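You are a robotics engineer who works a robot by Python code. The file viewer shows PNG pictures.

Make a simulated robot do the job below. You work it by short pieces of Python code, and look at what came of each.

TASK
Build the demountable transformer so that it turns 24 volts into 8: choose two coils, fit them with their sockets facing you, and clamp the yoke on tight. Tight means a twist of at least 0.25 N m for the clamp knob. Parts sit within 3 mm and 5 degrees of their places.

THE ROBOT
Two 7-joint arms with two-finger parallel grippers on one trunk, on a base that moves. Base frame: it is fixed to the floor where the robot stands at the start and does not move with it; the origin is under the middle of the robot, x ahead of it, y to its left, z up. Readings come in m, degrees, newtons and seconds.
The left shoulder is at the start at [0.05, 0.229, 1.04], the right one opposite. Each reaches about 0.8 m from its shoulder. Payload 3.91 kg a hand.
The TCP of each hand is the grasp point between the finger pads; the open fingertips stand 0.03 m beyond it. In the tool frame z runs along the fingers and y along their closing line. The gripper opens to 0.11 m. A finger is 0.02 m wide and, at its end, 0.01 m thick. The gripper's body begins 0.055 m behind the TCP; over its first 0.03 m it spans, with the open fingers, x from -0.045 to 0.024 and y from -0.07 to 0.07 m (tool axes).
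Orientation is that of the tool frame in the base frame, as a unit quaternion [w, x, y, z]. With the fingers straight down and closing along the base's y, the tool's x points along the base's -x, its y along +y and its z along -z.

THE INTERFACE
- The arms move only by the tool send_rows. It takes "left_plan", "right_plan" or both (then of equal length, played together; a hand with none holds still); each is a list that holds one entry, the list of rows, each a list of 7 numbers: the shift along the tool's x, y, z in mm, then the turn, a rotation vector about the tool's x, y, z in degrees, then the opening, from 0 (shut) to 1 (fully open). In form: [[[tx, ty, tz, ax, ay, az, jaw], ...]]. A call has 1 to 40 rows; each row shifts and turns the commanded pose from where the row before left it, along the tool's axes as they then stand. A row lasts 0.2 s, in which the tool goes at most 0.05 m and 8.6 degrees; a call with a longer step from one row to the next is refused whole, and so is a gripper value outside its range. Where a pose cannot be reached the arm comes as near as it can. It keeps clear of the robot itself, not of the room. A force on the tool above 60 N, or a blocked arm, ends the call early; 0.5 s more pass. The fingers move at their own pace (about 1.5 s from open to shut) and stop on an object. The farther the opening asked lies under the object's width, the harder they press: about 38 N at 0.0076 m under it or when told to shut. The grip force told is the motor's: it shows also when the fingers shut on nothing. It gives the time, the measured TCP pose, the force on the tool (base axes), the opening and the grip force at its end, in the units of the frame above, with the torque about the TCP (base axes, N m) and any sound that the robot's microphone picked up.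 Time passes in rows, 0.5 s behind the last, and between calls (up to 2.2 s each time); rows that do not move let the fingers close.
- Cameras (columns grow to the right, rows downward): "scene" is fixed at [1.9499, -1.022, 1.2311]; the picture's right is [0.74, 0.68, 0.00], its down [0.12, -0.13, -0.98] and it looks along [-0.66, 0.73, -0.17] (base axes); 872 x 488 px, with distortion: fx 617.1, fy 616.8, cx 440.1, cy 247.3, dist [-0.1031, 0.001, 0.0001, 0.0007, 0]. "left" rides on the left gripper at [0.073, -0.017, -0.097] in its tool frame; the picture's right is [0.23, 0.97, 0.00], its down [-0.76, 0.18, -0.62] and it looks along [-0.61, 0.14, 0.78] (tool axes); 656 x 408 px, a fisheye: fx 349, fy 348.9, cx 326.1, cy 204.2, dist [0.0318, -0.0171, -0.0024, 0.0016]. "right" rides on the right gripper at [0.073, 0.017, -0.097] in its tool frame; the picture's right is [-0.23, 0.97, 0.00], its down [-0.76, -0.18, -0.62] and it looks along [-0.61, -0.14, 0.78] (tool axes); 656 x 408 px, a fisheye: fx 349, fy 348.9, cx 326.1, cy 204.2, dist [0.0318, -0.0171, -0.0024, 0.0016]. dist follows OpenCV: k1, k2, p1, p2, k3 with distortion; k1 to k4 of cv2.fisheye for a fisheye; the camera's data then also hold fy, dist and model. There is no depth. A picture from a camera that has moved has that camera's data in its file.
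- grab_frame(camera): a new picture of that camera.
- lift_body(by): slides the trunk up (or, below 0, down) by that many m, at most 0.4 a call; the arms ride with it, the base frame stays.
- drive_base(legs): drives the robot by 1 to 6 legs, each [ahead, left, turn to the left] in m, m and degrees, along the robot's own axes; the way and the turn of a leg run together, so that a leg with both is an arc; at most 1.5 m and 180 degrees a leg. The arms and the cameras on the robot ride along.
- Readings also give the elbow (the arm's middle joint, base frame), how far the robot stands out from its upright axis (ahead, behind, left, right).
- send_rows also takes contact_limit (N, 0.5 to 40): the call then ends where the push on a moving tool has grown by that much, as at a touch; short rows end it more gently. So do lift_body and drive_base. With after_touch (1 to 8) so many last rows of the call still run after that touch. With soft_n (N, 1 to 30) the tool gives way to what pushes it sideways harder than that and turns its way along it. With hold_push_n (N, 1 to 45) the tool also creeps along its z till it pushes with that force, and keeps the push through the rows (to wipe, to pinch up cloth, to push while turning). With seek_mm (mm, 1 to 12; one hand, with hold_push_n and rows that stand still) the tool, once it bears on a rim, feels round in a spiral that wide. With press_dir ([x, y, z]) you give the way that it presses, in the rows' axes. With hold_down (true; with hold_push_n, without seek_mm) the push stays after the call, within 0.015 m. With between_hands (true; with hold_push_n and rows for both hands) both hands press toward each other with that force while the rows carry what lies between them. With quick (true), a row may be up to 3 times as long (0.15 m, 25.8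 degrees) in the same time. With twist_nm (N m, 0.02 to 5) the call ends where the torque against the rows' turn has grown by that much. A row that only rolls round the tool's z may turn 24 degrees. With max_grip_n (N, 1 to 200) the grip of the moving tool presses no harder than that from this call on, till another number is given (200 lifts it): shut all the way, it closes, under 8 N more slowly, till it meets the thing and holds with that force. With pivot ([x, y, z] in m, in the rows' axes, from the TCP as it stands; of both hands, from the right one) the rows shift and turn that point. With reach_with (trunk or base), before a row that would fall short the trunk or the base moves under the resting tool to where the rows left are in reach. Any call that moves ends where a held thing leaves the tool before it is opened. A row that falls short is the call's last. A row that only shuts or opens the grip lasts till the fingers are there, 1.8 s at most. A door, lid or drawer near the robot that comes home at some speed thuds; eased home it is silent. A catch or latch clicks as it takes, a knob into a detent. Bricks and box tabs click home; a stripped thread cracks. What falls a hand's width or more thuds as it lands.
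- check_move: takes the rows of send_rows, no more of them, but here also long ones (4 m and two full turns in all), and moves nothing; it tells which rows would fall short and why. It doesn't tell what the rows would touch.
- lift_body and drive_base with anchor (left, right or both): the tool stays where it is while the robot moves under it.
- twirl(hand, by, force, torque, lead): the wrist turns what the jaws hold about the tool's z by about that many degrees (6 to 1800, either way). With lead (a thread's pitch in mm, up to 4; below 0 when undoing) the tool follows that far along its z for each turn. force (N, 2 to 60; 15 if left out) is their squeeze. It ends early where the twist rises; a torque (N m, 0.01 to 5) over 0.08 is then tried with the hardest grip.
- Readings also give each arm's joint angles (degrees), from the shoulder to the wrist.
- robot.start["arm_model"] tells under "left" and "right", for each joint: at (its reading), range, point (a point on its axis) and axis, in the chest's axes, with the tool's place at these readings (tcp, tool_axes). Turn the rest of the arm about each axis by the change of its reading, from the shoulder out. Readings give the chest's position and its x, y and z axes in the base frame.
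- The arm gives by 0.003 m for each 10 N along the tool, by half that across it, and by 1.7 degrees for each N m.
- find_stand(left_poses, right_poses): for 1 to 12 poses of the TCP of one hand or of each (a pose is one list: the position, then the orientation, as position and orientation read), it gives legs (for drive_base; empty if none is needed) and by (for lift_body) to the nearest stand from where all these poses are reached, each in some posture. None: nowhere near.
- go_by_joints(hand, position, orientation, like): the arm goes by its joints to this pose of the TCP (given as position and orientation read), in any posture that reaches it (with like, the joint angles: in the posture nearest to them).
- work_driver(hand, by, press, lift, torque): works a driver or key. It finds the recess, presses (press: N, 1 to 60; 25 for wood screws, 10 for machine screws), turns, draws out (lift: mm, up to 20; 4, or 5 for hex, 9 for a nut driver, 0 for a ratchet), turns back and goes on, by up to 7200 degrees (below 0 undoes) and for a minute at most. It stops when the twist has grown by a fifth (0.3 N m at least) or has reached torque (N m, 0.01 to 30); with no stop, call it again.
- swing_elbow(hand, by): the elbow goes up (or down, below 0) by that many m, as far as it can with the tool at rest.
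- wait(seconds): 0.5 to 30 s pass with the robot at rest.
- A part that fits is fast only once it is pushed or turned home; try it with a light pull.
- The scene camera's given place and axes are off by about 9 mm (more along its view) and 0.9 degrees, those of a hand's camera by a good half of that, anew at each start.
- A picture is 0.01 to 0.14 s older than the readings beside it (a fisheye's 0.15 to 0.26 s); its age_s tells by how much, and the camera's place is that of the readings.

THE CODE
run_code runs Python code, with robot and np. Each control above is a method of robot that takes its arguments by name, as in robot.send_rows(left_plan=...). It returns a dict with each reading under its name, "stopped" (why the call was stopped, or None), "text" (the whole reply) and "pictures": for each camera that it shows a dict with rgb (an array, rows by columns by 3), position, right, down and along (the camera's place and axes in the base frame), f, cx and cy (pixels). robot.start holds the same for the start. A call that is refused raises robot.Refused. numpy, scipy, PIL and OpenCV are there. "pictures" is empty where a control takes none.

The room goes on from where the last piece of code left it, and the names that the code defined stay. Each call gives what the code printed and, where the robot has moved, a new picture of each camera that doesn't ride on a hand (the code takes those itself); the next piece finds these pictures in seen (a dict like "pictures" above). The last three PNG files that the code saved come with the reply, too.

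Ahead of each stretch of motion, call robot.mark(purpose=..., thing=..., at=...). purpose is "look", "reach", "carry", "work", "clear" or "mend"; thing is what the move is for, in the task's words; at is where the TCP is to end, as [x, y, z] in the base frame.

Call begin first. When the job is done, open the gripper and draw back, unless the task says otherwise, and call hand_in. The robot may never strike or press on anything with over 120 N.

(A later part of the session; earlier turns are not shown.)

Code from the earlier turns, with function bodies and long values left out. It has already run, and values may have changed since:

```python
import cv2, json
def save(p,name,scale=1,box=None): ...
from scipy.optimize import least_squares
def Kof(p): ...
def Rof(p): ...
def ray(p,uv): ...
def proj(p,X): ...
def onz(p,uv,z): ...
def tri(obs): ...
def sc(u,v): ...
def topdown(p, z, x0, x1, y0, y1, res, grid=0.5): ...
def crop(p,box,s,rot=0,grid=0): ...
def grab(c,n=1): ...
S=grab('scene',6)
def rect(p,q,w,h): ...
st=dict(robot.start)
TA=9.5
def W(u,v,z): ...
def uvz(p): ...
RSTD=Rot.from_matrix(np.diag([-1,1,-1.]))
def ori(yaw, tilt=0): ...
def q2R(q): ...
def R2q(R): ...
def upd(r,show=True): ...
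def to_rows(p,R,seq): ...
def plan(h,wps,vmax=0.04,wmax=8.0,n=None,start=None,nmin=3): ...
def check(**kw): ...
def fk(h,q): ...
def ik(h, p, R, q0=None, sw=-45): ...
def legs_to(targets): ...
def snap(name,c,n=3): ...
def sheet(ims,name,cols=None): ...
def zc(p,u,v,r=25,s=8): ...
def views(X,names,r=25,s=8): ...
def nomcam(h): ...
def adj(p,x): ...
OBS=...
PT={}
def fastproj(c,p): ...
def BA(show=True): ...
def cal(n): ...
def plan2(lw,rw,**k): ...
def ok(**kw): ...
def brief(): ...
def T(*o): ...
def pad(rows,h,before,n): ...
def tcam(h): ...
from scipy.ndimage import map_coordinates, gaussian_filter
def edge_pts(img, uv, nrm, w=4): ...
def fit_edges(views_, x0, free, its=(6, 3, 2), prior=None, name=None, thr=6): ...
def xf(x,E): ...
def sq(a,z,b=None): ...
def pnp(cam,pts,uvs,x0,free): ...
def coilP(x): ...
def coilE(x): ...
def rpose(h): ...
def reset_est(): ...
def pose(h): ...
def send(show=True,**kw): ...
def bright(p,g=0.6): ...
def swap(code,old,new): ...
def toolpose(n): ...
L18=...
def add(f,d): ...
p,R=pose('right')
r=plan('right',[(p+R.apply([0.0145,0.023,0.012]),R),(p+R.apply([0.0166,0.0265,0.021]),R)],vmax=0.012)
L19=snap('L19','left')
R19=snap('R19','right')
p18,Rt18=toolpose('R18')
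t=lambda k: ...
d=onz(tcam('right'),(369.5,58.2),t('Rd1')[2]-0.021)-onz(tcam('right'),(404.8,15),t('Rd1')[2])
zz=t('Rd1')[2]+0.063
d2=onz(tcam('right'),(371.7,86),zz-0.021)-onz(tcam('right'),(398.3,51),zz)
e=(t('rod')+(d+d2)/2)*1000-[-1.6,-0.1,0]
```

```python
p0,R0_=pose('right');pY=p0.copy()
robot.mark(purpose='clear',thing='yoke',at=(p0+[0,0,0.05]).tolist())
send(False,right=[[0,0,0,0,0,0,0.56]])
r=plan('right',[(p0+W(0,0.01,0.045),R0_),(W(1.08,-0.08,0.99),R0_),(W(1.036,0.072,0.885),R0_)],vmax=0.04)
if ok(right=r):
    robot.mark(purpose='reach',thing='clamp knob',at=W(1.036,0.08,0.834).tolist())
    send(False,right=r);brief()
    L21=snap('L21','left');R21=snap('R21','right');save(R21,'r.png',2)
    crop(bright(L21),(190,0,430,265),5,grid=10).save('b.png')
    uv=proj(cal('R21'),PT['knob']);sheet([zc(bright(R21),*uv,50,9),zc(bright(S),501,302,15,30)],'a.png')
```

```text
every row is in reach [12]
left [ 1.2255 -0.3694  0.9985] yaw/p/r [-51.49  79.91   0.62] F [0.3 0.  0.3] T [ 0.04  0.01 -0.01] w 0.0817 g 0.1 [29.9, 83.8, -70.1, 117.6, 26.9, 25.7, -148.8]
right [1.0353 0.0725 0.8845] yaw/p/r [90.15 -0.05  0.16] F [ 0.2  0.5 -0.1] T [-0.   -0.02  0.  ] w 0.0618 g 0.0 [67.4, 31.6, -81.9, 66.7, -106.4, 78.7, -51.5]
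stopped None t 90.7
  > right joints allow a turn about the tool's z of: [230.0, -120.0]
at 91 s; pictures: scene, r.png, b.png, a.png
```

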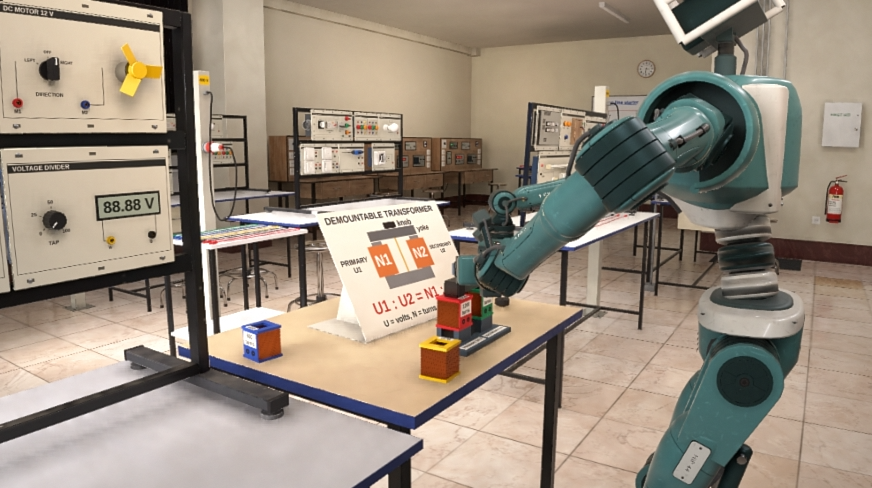

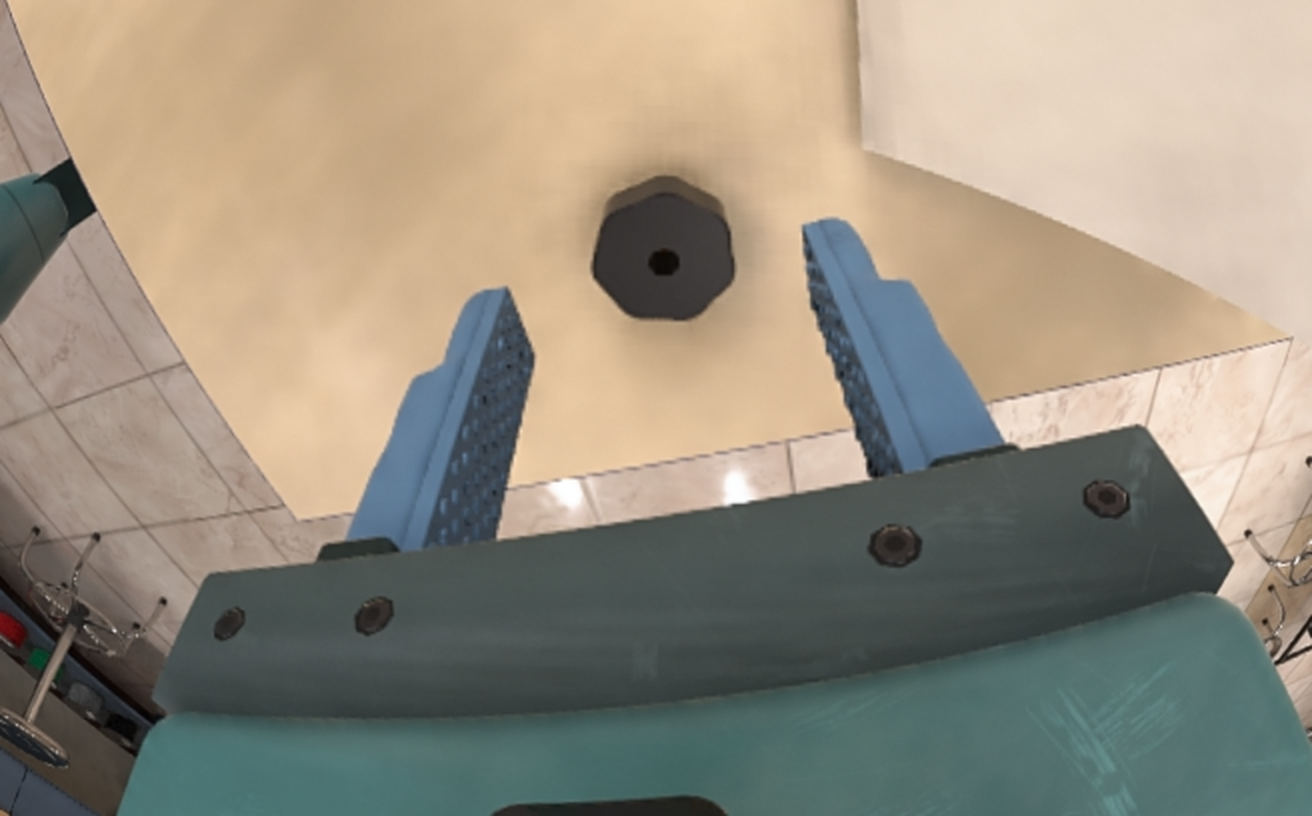

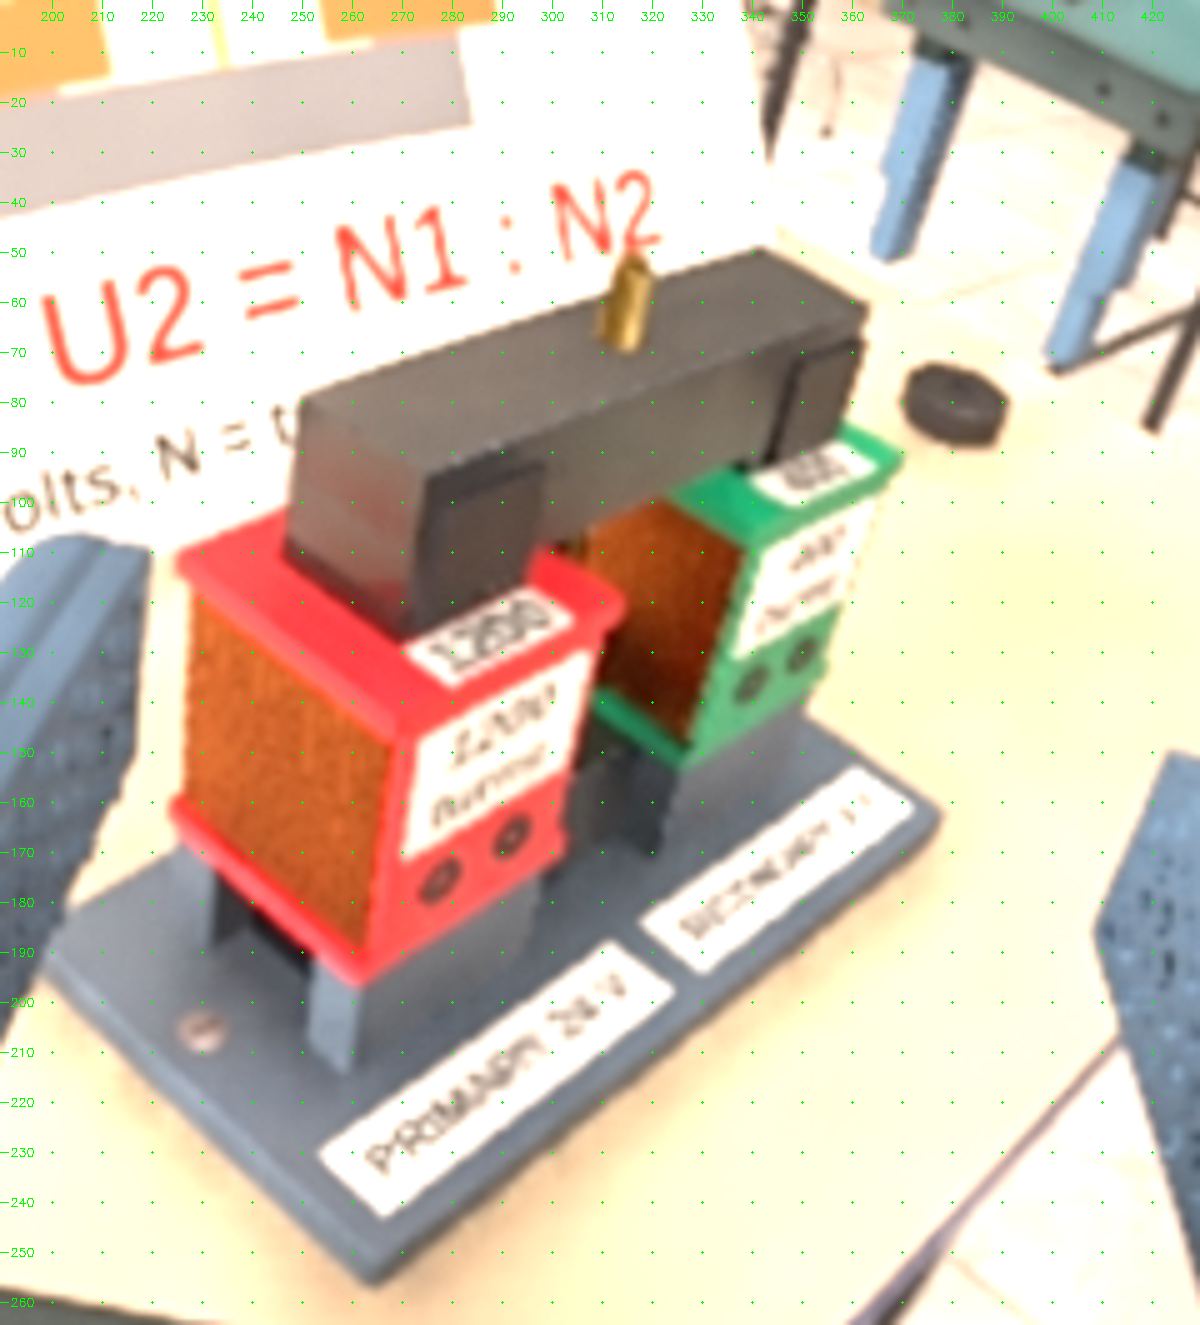

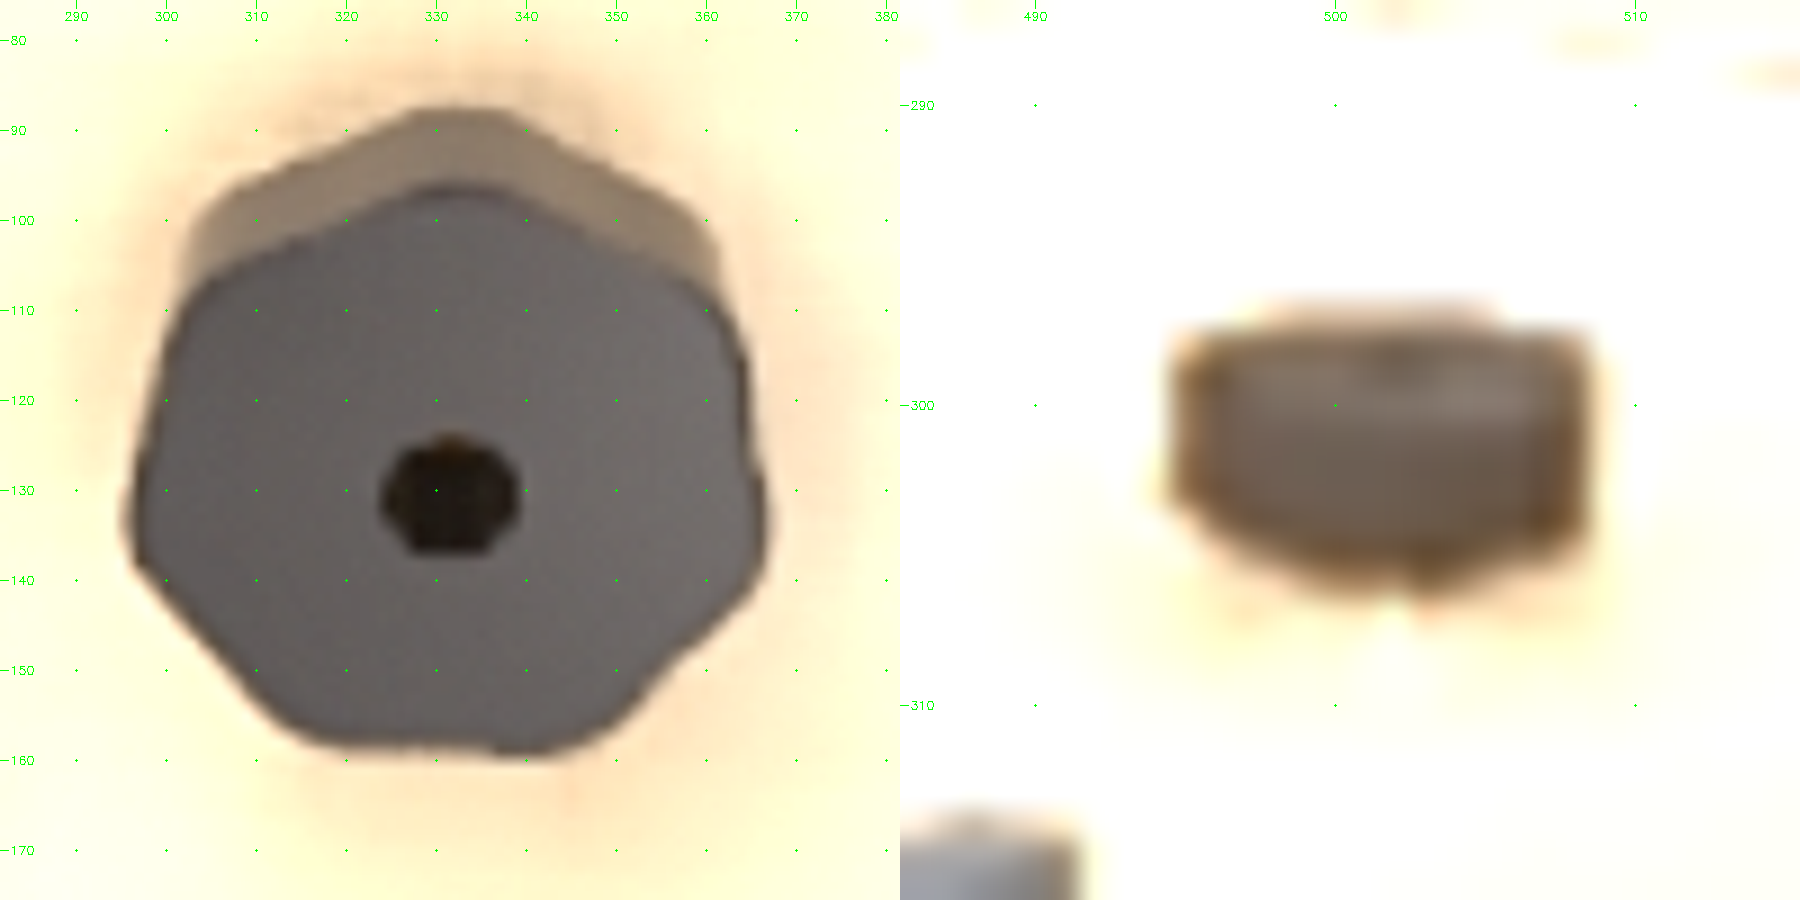

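```python
add('R21',{'knob':(331.5,130.6),'tFL':(149,260)})
add('L18',{'rod':(316.6,51.2)})
BA(False)
p,R=toolpose('R21');k=R.inv().apply(PT['knob']-p);print(uvz(PT['knob']),uvz(PT['rod']),k*1000,uvz(p))
lob=np.array([onz(tcam('right'),uv,k[2])-k for uv in [(332.5,96),(362,109.5),(366.5,138),(345,159),(315,158),(295.5,135.5),(302.5,108)]])*1000
print(np.hypot(*lob[:,:2].T).round(1),np.degrees(np.arctan2(lob[:,1],lob[:,0])).round(0),lob.mean(0))
p,R=pose('right');g=p+R.apply(k-[0,0,0.0155])
send(False,right=plan('right',[(g+[0,0,0.022],R,0.52),(g,R,0.5)],vmax=0.02));brief()
R22=snap('R22','right');save(R22,'r.png',2)
```

```text
left [ 1.64  1.85  6.14 -0.14  0.29  0.46] [0.2  0.52 0.75 0.09 0.07 0.05]
right [-1.45  4.13 -2.51 -0.16 -0.13  0.  ] [0.23 0.53 0.78 0.1  0.08 0.06]
scene [-0.6   8.79 20.44  0.22  0.18 -0.24] [2.98 4.07 2.67 0.23 0.17 0.21]
g [  9.5   0.9  30.2  22.7  25.5  46.4 -63.8 -63.8] cost 77.57709456636428
L1 {'gFL': [0.6, 1.4], 'bFL': [0.8, 0.4]}
L2 {'l1B-': [-0.8, -0.8]}
S {'tFL': [-0.2, 0.9], 'signR': [-1.8, 0.0]}
left 0.4
right 0.5
[1.0371 0.0807 0.819 ] [ 1.0951 -0.2076  0.9553] [-9.7356 -1.1129 64.5775] [1.0361 0.071  0.8836]
[19.5 19.7 19.2 19.3 19.4 19.5 19.8] [  14.   65.  116.  170. -139.  -85.  -36.] [ 0.4145 -0.1166  0.    ]
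left [ 1.2256 -0.3694  0.9984] yaw/p/r [-51.47  79.9    0.64] F [ 0.2  1.1 -0.1] T [-0.01  0.   -0.02] w 0.0817 g 0.1 [29.9, 83.8, -70.1, 117.6, 26.9, 25.7, -148.8]
right [1.0364 0.0822 0.8346] yaw/p/r [90.21 -0.1   0.21] F [ 0.2 -0.6  0.8] T [-0.03  0.01  0.02] w 0.0564 g 0.0 [63.3, 29.8, -83.0, 61.0, -107.6, 73.2, -54.6]
stopped None t 91.9
  > right joints allow a turn about the tool's z of: [230.0, -120.0]
at 92 s; pictures: scene, r.png
```

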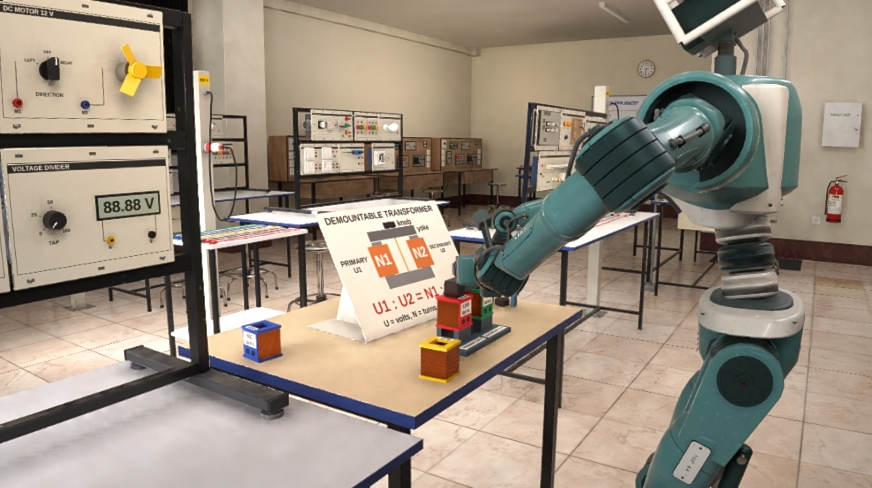

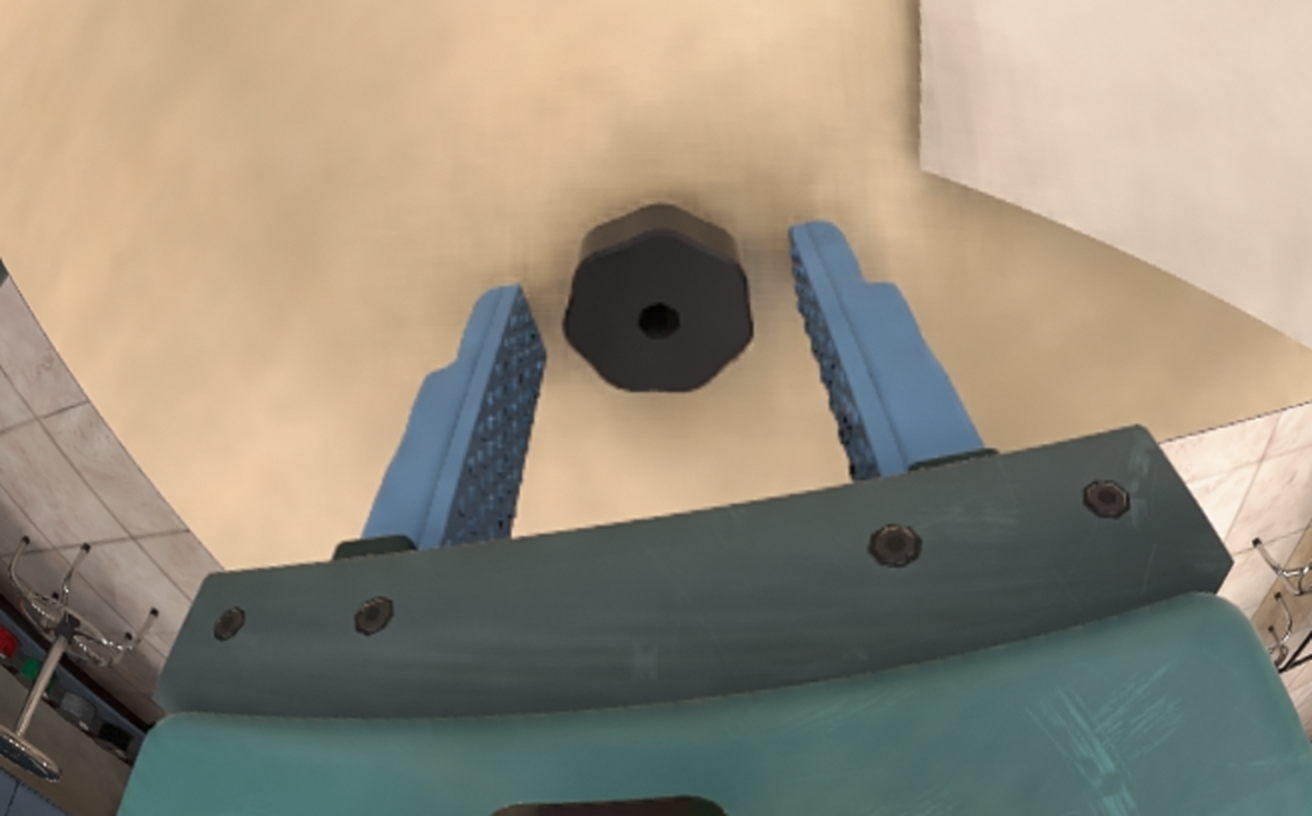

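```python
def dark_center(p,u,v,r=16):
    a=gaussian_filter(p['rgb'][v-r:v+r+1,u-r:u+r+1].astype(float).mean(2),0.8)
    lo=np.percentile(a,8);hi=np.median(a);w=np.clip(((lo+hi)/2-a)/(hi-lo)*3+.5,0,1)
    yy,xx=np.mgrid[v-r:v+r+1,u-r:u+r+1];return np.array([(xx*w).sum(),(yy*w).sum()])/w.sum()
uv=dark_center(R22,329,160);kk=onz(tcam('right'),uv,0.0155)*1000;print(uv,kk)
send(False,right=([[kk[0],kk[1],0,0,0,0,0.45]] if abs(kk[0])>0.5 else [])+[[0,0,0,0,0,0,0.0]]);brief()
R23=snap('R23','right');uv=dark_center(R23,329,160);kk=onz(tcam('right'),uv,0.0155)*1000;print(uv,kk)
if 0.03<st['right_gripper_width']<0.042:
    p0,R0_=pose('right');Rk=ori(TA+90.15)
    tgt=W(1.0953,-0.2076,0.997)-Rk.apply([kk[0]*1e-3,kk[1]*1e-3,0])
    r=plan('right',[(p0+W(0.002,-0.005,0.05),R0_),(W(1.07,-0.06,1.0),Rk),(W(1.093,-0.185,1.012),Rk),(tgt,Rk)],vmax=0.035)
    if ok(right=r):
        robot.mark(purpose='carry',thing='clamp knob',at=W(1.0953,-0.2076,0.987).tolist())
        send(False,right=r);brief()
        L24=snap('L24','left');R24=snap('R24','right');save(R24,'r.png',2)
        crop(bright(L24),(240,0,390,110),8,grid=10).save('b.png')
        crop(bright(R24),(240,0,420,260),5,grid=10).save('a.png')
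```

```text
[328.7569 159.5303] [ 2.2075 -0.1809 15.5   ]
left [ 1.2256 -0.3693  0.9984] yaw/p/r [-51.45  79.88   0.66] F [-0.7  0.2 -1.4] T [-0.01 -0.01 -0.08] w 0.0817 g 0.0 [29.9, 83.8, -70.1, 117.6, 26.9, 25.7, -148.8]
right [1.0369 0.0801 0.8343] yaw/p/r [90.24 -0.13  0.24] F [-0.2 -0.3  0.4] T [ 0.02 -0.    0.05] w 0.0386 g 38.5 [63.3, 29.6, -83.0, 61.0, -107.7, 73.2, -54.3]
stopped None t 93.0
  > right joints allow a turn about the tool's z of: [230.0, -120.0]
[331.6281 169.3034] [-2.5157 -0.0947 15.5   ]
every row is in reach [14]
left [ 1.2256 -0.3693  0.9984] yaw/p/r [-51.28  79.89   0.8 ] F [-0.1  0.7 -0.2] T [-0.02  0.02  0.01] w 0.0817 g 0.0 [29.9, 83.8, -70.1, 117.6, 26.9, 25.7, -148.8]
right [ 1.095  -0.2102  0.9966] yaw/p/r [90.15  0.08 -0.02] F [ 0.2 -0.4 -0.3] T [-0.02 -0.02 -0.04] w 0.0386 g 37.5 [78.9, -3.4, -81.8, 59.3, -103.9, 91.6, -25.2]
stopped None t 96.3
  > right joints allow a turn about the tool's z of: [200.0, -140.0]
at 96 s; pictures: scene, r.png, b.png, a.png
```

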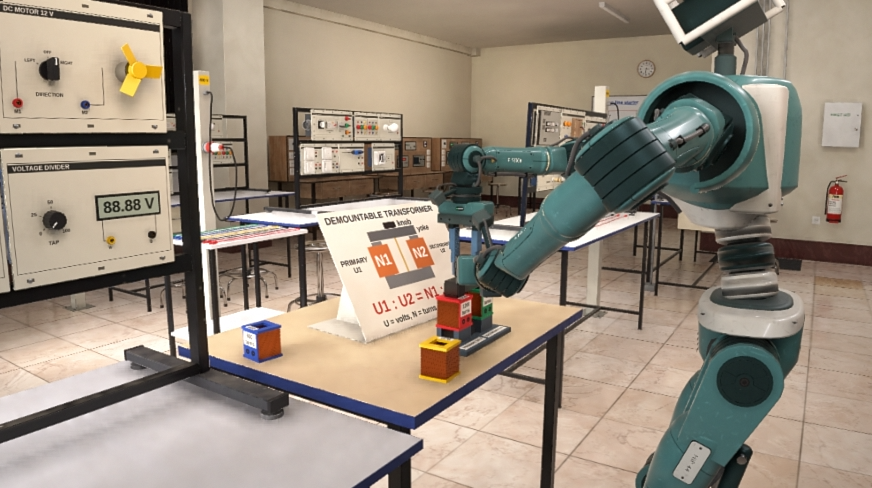

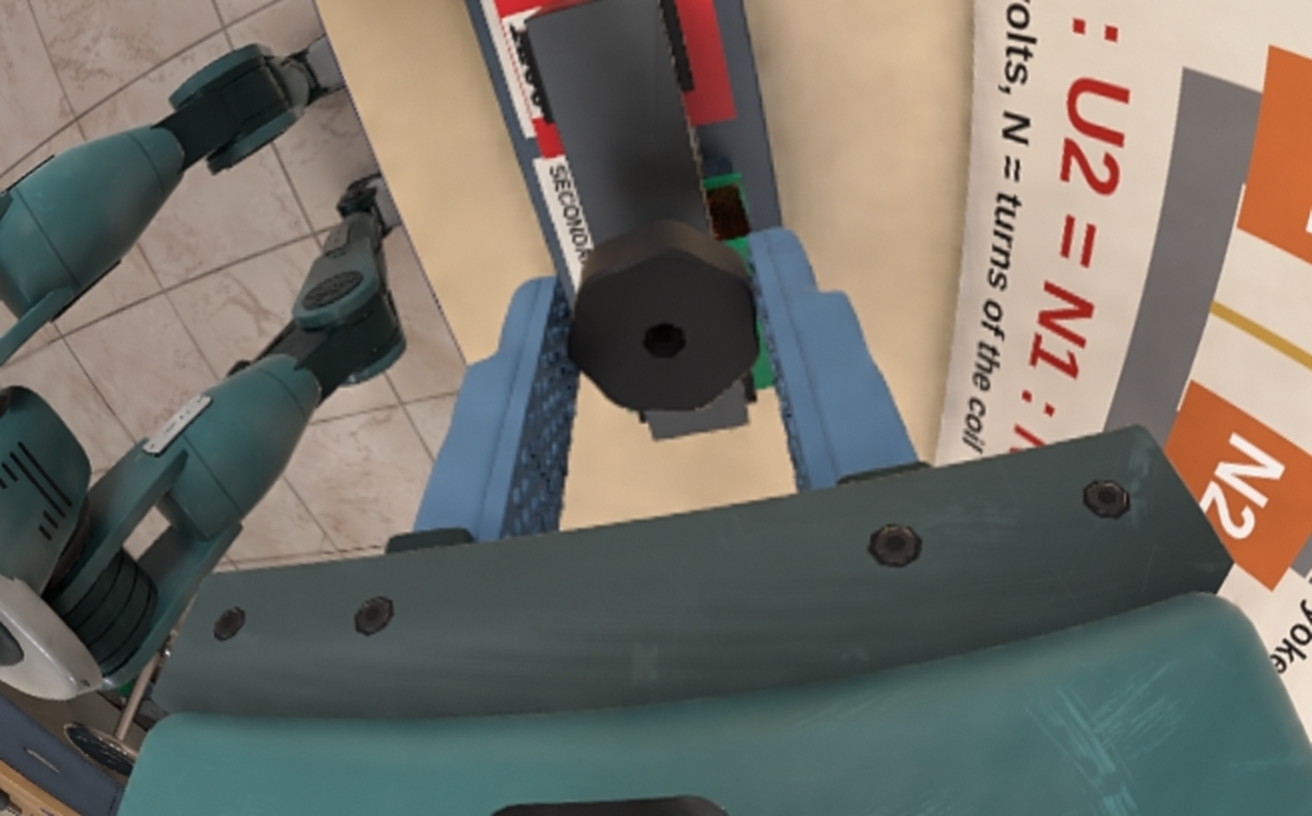

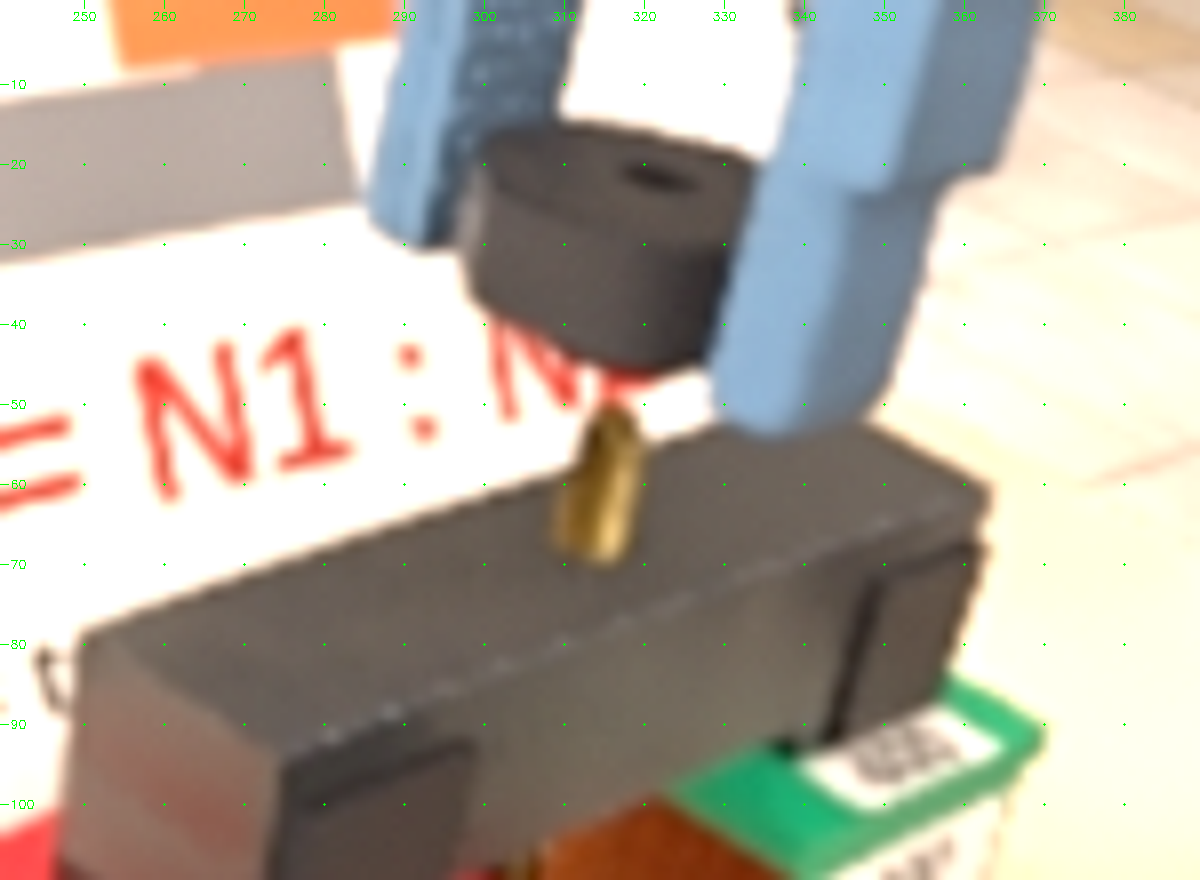

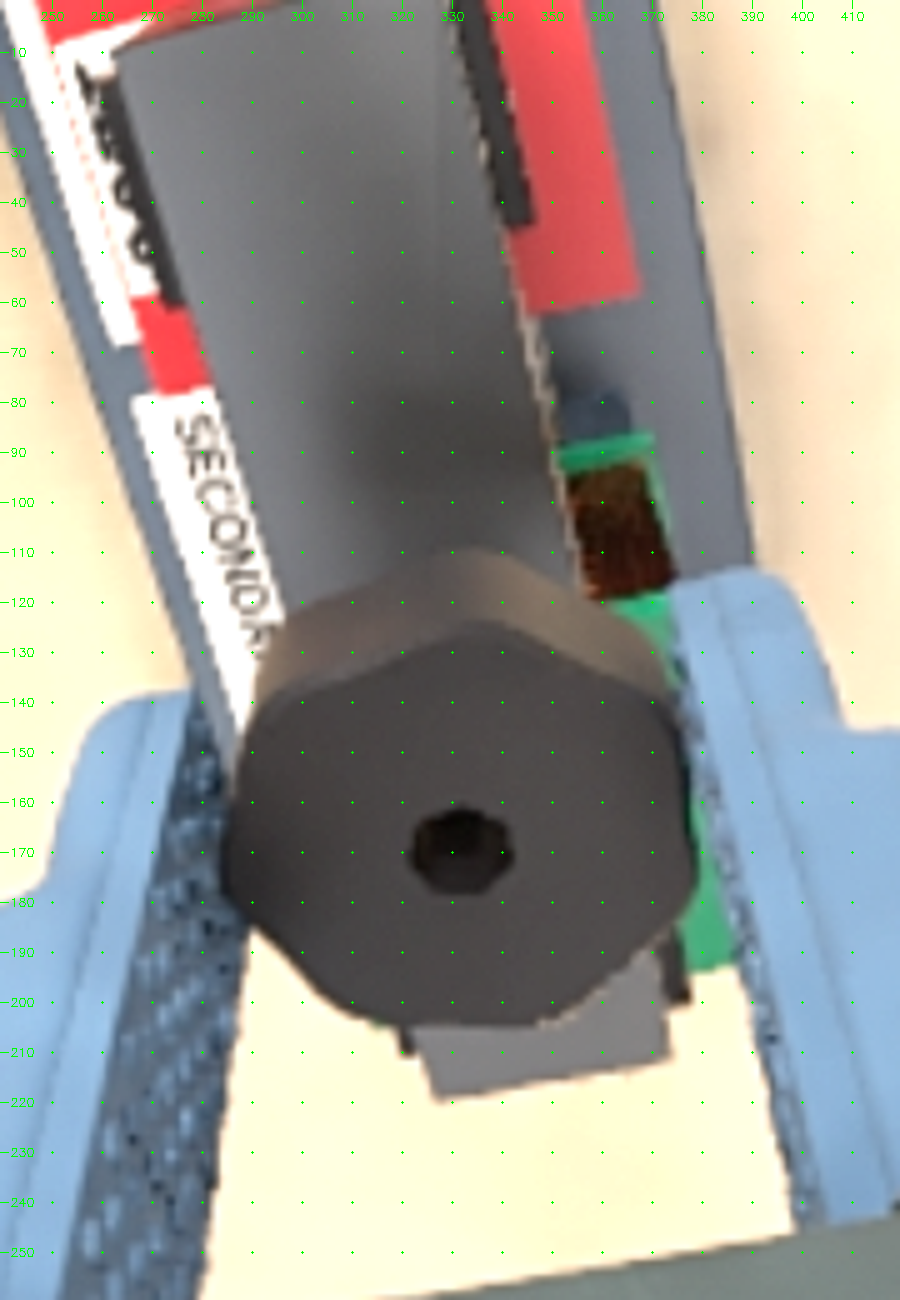

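```python
# shift between the left pictures (the left hand has stood still)
def shift(a,b,box):
    f=lambda p:p['rgb'][box[1]:box[3],box[0]:box[2]].astype('f4').mean(2)
    wm=np.eye(2,3,dtype='f4');_,wm=cv2.findTransformECC(f(a),f(b),wm,cv2.MOTION_TRANSLATION);return wm[:,2]
sh=shift(L18,L24,(225,130,380,255));print(sh)
add('L18',{'Kh':tuple(np.array((322,21.7))-sh),'Y1':tuple(np.array((274.7,94.3))-sh),'Y2':tuple(np.array((363.7,60.7))-sh),'Y3':tuple(np.array((342,48.7))-sh)})
add('R24',{'Kh':tuple(dark_center(R24,332,169)),'Y1':(262.3,9.7),'Y2':(326.6,220.3),'Y3':(374.4,211.3),'Rd1':(367.8,58.7),'G2':(386.8,192.8),'sF-':(265.3,79.3),'pF+':(262.2,69.3)})
BA(False)
p,R=toolpose('R24');print(uvz(p),(R*RSTD.inv()).as_euler('ZYX',degrees=True)-[TA,0,0])
for k in ['rod','rodb','Kh','Y1','Y2','Y3']: print(k,(R.inv().apply(PT[k]-p)*1000).round(1),uvz(PT[k]))
print('axis in left pic at knob top',proj(cal('L18'),np.r_[PT['rod'][:2],PT['Kh'][2]])+sh,proj(cal('L18'),PT['rod'])+sh)
```

```text
[-0.3069 -0.1436]
left [ 1.65  1.88  6.09 -0.14  0.29  0.47] [0.2  0.51 0.75 0.08 0.07 0.05]
right [-1.46  4.18 -2.56 -0.15 -0.12 -0.01] [0.23 0.52 0.78 0.09 0.08 0.05]
scene [-0.47  8.56 20.27  0.22  0.18 -0.25] [2.97 4.05 2.66 0.23 0.17 0.2 ]
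g [  9.5   0.9  30.2  22.7  25.5  46.4 -63.9 -63.8] cost 91.66672240835507
L1 {'gFL': [0.6, 1.4], 'bFL': [0.8, 0.4]}
L2 {'l1B-': [-0.8, -0.8]}
R18 {'G2': [-1.4, 0.1]}
R24 {'G2': [1.8, -0.5]}
S {'tFL': [-0.2, 0.9], 'signR': [-1.8, 0.0]}
left 0.4
right 0.5
[ 1.0935 -0.2095  0.9983] [90.615   0.2522  0.0224]
rod [-2.2 -1.8 42.8] [ 1.0952 -0.2075  0.9555]
rodb [ -2.7  -1.9 161.1] [ 1.0953 -0.2075  0.8371]
Kh [-2.4 -0.1 15.1] [ 1.0935 -0.2072  0.9831]
Y1 [ 60.1 -16.6  59. ] [ 1.1108 -0.2697  0.9395]
Y2 [-65.8 -17.   59.2] [ 1.1098 -0.1439  0.9388]
Y3 [-66.4  12.6  60. ] [ 1.0802 -0.1435  0.9379]
axis in left pic at knob top [323.3976  22.4496] [316.3514  51.1443]
at 96 s; pictures: none, as the robot has not moved
```

```python
rows=[[-0.1,-1.0,1.5,0,0,0,0],[0,-0.7,2,0,0,0,0]]+[[0,0,d,0,0,0,0] for d in [2,1.5,1.2]+[1]*10]
send(False,right=rows,contact_limit=4);brief()
L25=snap('L25','left');R25=snap('R25','right')
crop(bright(L25),(240,0,390,110),8,grid=10).save('b.png')
crop(bright(R25),(240,0,420,260),5,grid=10).save('a.png')
```

```text
left [ 1.2256 -0.3693  0.9984] yaw/p/r [-51.28  79.85   0.82] F [0.2 0.8 0. ] T [-0.01  0.   -0.02] w 0.0817 g 0.0 [29.9, 83.8, -70.1, 117.6, 26.9, 25.7, -148.8]
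right [ 1.0964 -0.2098  0.9782] yaw/p/r [90.18  0.1   0.04] F [-0.4  1.4  0.4] T [0.1  0.12 0.01] w 0.0386 g 37.9 [77.4, -3.4, -83.0, 59.1, -104.9, 89.9, -25.2]
stopped None t 99.4
  > right joints allow a turn about the tool's z of: [200.0, -140.0]
at 99 s; pictures: scene, b.png, a.png
```

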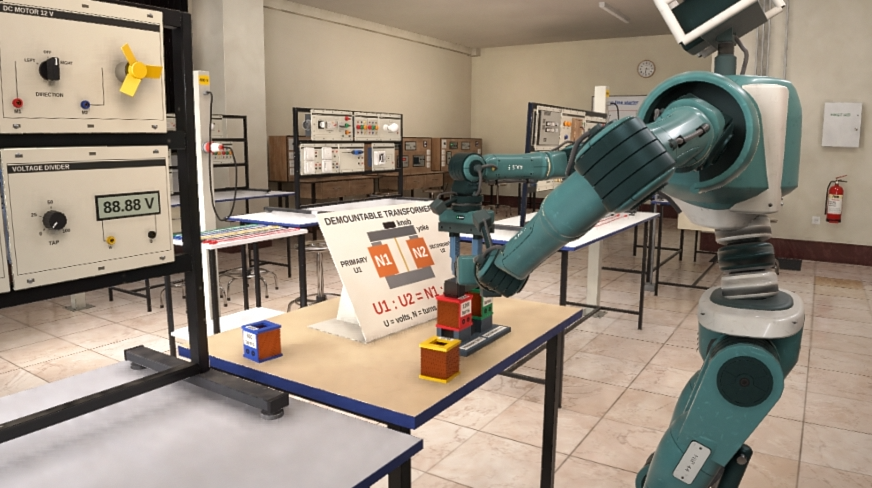

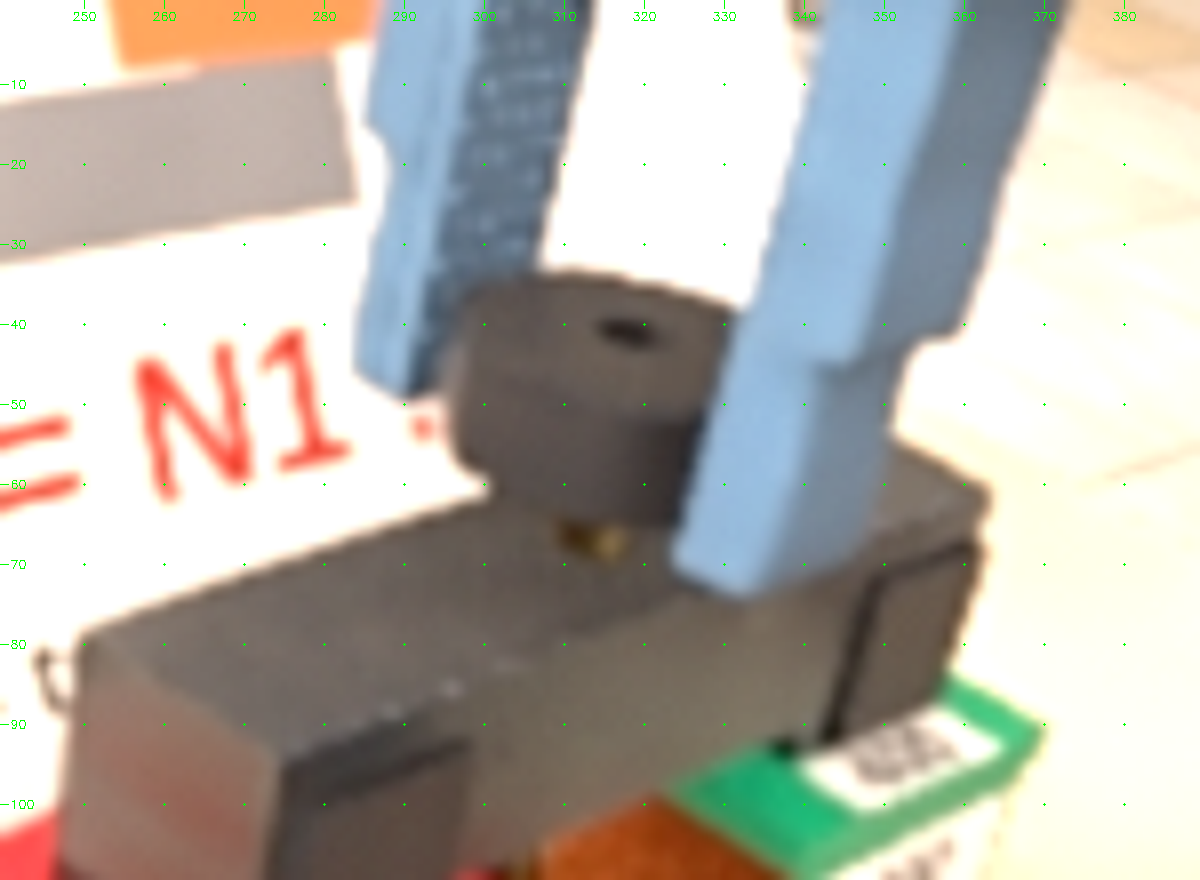

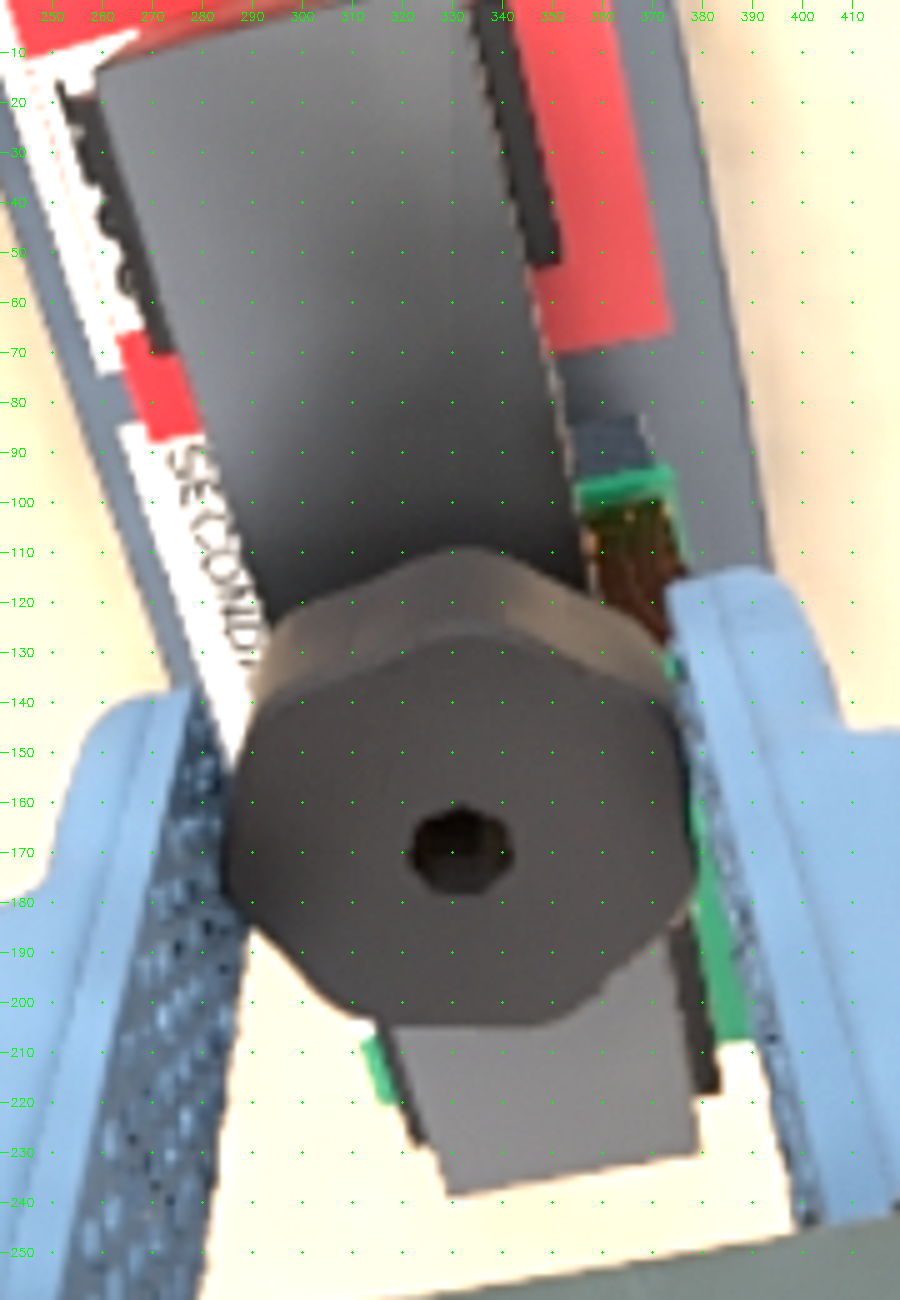

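```python
send(False,right=[[0,0,0.7,0,0,0,0]]*8,contact_limit=3);brief()
L26=snap('L26','left');R26=snap('R26','right')
def knob_z(p,guess):
    sh=shift(L18,p,(225,150,380,255));uv=dark_center(p,int(guess[0]),int(guess[1]),5)-sh
    s=least_squares(lambda z:proj(cal('L18'),np.r_[PT['rod'][:2],z])-uv,[0.96]);print('knob top z',s.x,'res',s.fun,uv);return s.x[0]
knob_z(L25,(318,41));knob_z(L26,(318,42))
crop(bright(L26),(240,0,390,110),8,grid=10).save('b.png')
crop(bright(R26),(240,0,420,260),4,grid=10).save('a.png')
```

```text
left [ 1.2257 -0.3693  0.9984] yaw/p/r [-51.27  79.83   0.84] F [0.1 0.2 0.1] T [-0.01  0.01  0.  ] w 0.0817 g 0.1 [29.9, 83.8, -70.1, 117.6, 26.9, 25.7, -148.8]
right [ 1.0958 -0.2092  0.9777] yaw/p/r [90.23  0.15  0.18] F [-0.2  1.   0.5] T [ 0.03  0.09 -0.01] w 0.0386 g 38.0 [77.4, -3.4, -83.0, 59.1, -104.9, 89.9, -25.2]
stopped stopped in row 3 (right hand): the force on the tool changed by as much as was asked; the commanded pose now lies on the row's line, as far along as the tool got t 100.5
  > right joints allow a turn about the tool's z of: [200.0, -140.0]
  > stopped in row 3 (right hand): the force on the tool changed by as much as was asked; the commanded pose now lies on the row's line, as far along as the tool got
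knob top z [0.9653] res [0.3913 0.0956] [318.6731  41.2939]
knob top z [0.9648] res [-0.1648 -0.0403] [319.1261  41.8518]
at 101 s; pictures: scene, b.png, a.png
```

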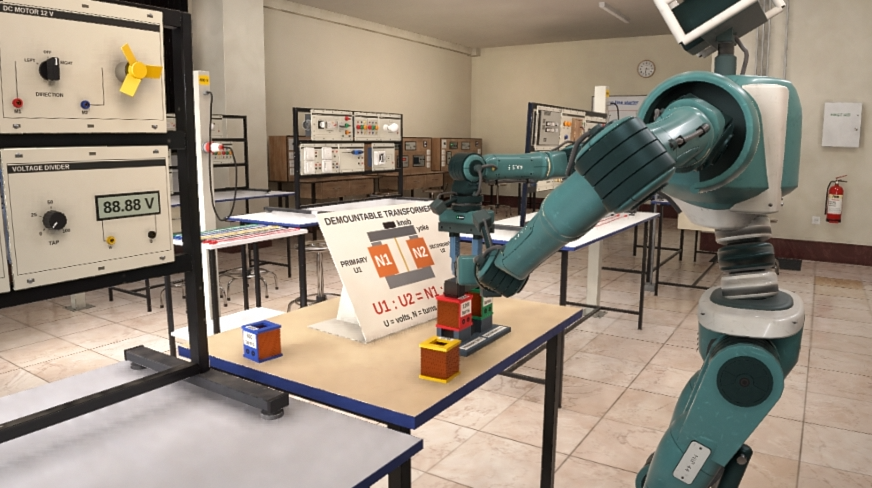

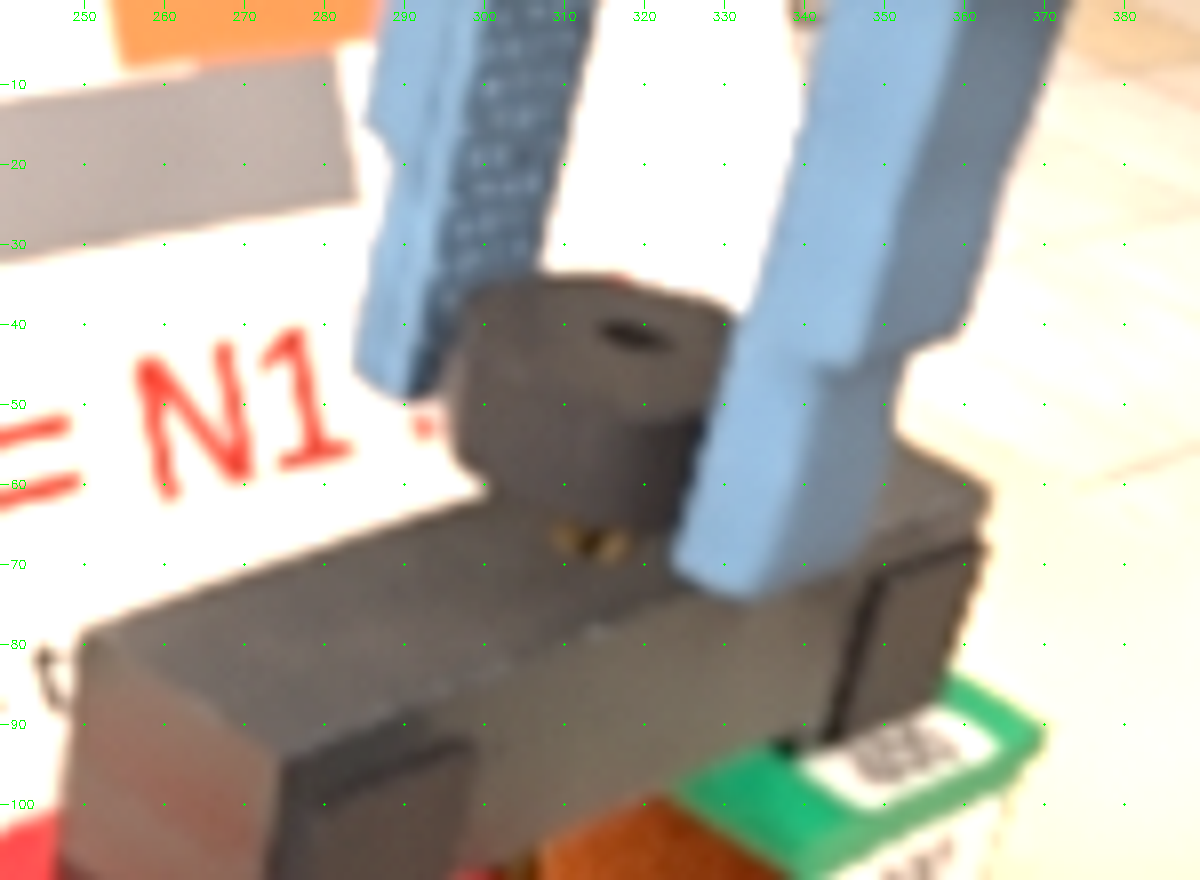

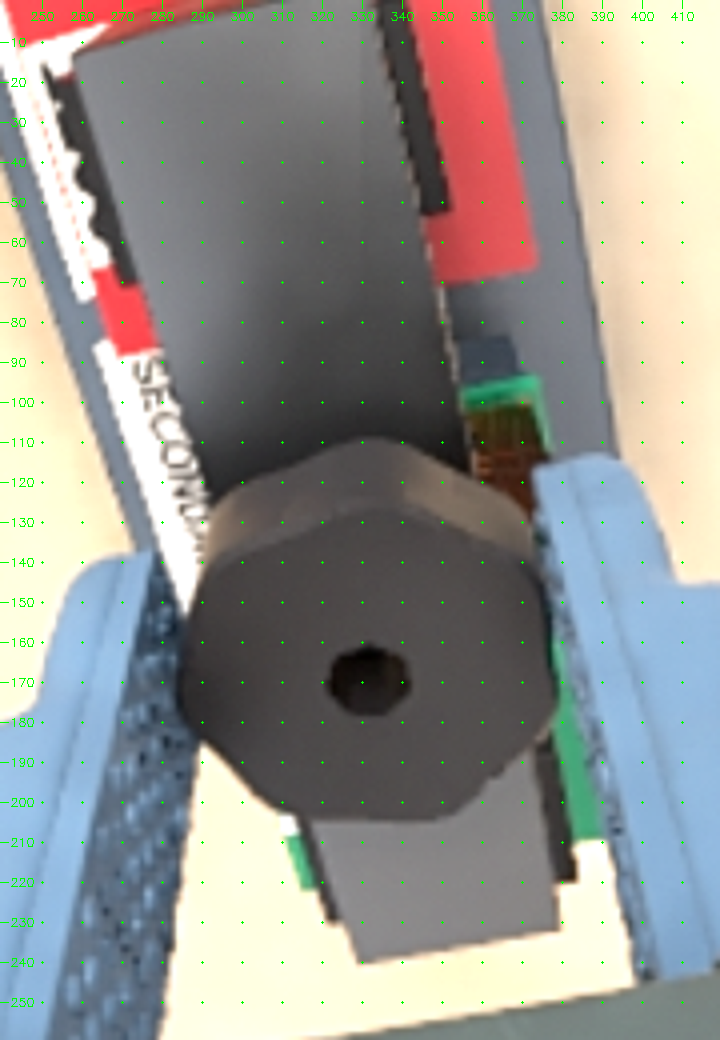

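```python
robot.mark(purpose='work',thing='clamp knob',at=W(1.0953,-0.2076,0.972).tolist())
kw=dict(pivot=[-0.0024,-0.0001,0.02],hold_push_n=3,twist_nm=0.25)
try: send(False,right=[[0,0,0,0,0,a,0] for a in [6,12]+[18]*8+[12,6]],**kw)
except robot.Refused as e:
    print(e);send(False,right=[[0,0,0,0,0,180/22,0]]*22,**kw)
brief()
L27=snap('L27','left');R27=snap('R27','right');knob_z(L27,(318,43))
crop(bright(L27),(240,0,390,110),8,grid=10).save('b.png')
crop(bright(R27),(240,0,420,260),4,grid=10).save('a.png')
uv=dark_center(R27,332,169);print(uv,onz(tcam('right'),uv,0.0151)*1000)
```

```text
left [ 1.2257 -0.3692  0.9984] yaw/p/r [-51.4   79.89   0.66] F [-0.1  0.6  0.7] T [-0.03  0.01 -0.01] w 0.0817 g 0.1 [29.9, 83.8, -70.1, 117.6, 26.9, 25.7, -148.8]
right [ 1.0968 -0.2053  0.9781] yaw/p/r [-90.33  -0.01   0.16] F [-2.5  3.   2.6] T [ 0.01 -0.    0.04] w 0.0386 g 37.9 [71.0, -4.2, -71.9, 59.6, -116.2, 96.3, 153.0]
stopped None t 103.3
  > right joints allow a turn about the tool's z of: [20.0, -320.0]
knob top z [0.9642] res [-0.2435 -0.0594] [319.0404  42.5445]
[331.761  170.0522] [-2.6257 -0.0683 15.1   ]
at 103 s; pictures: scene, b.png, a.png
```

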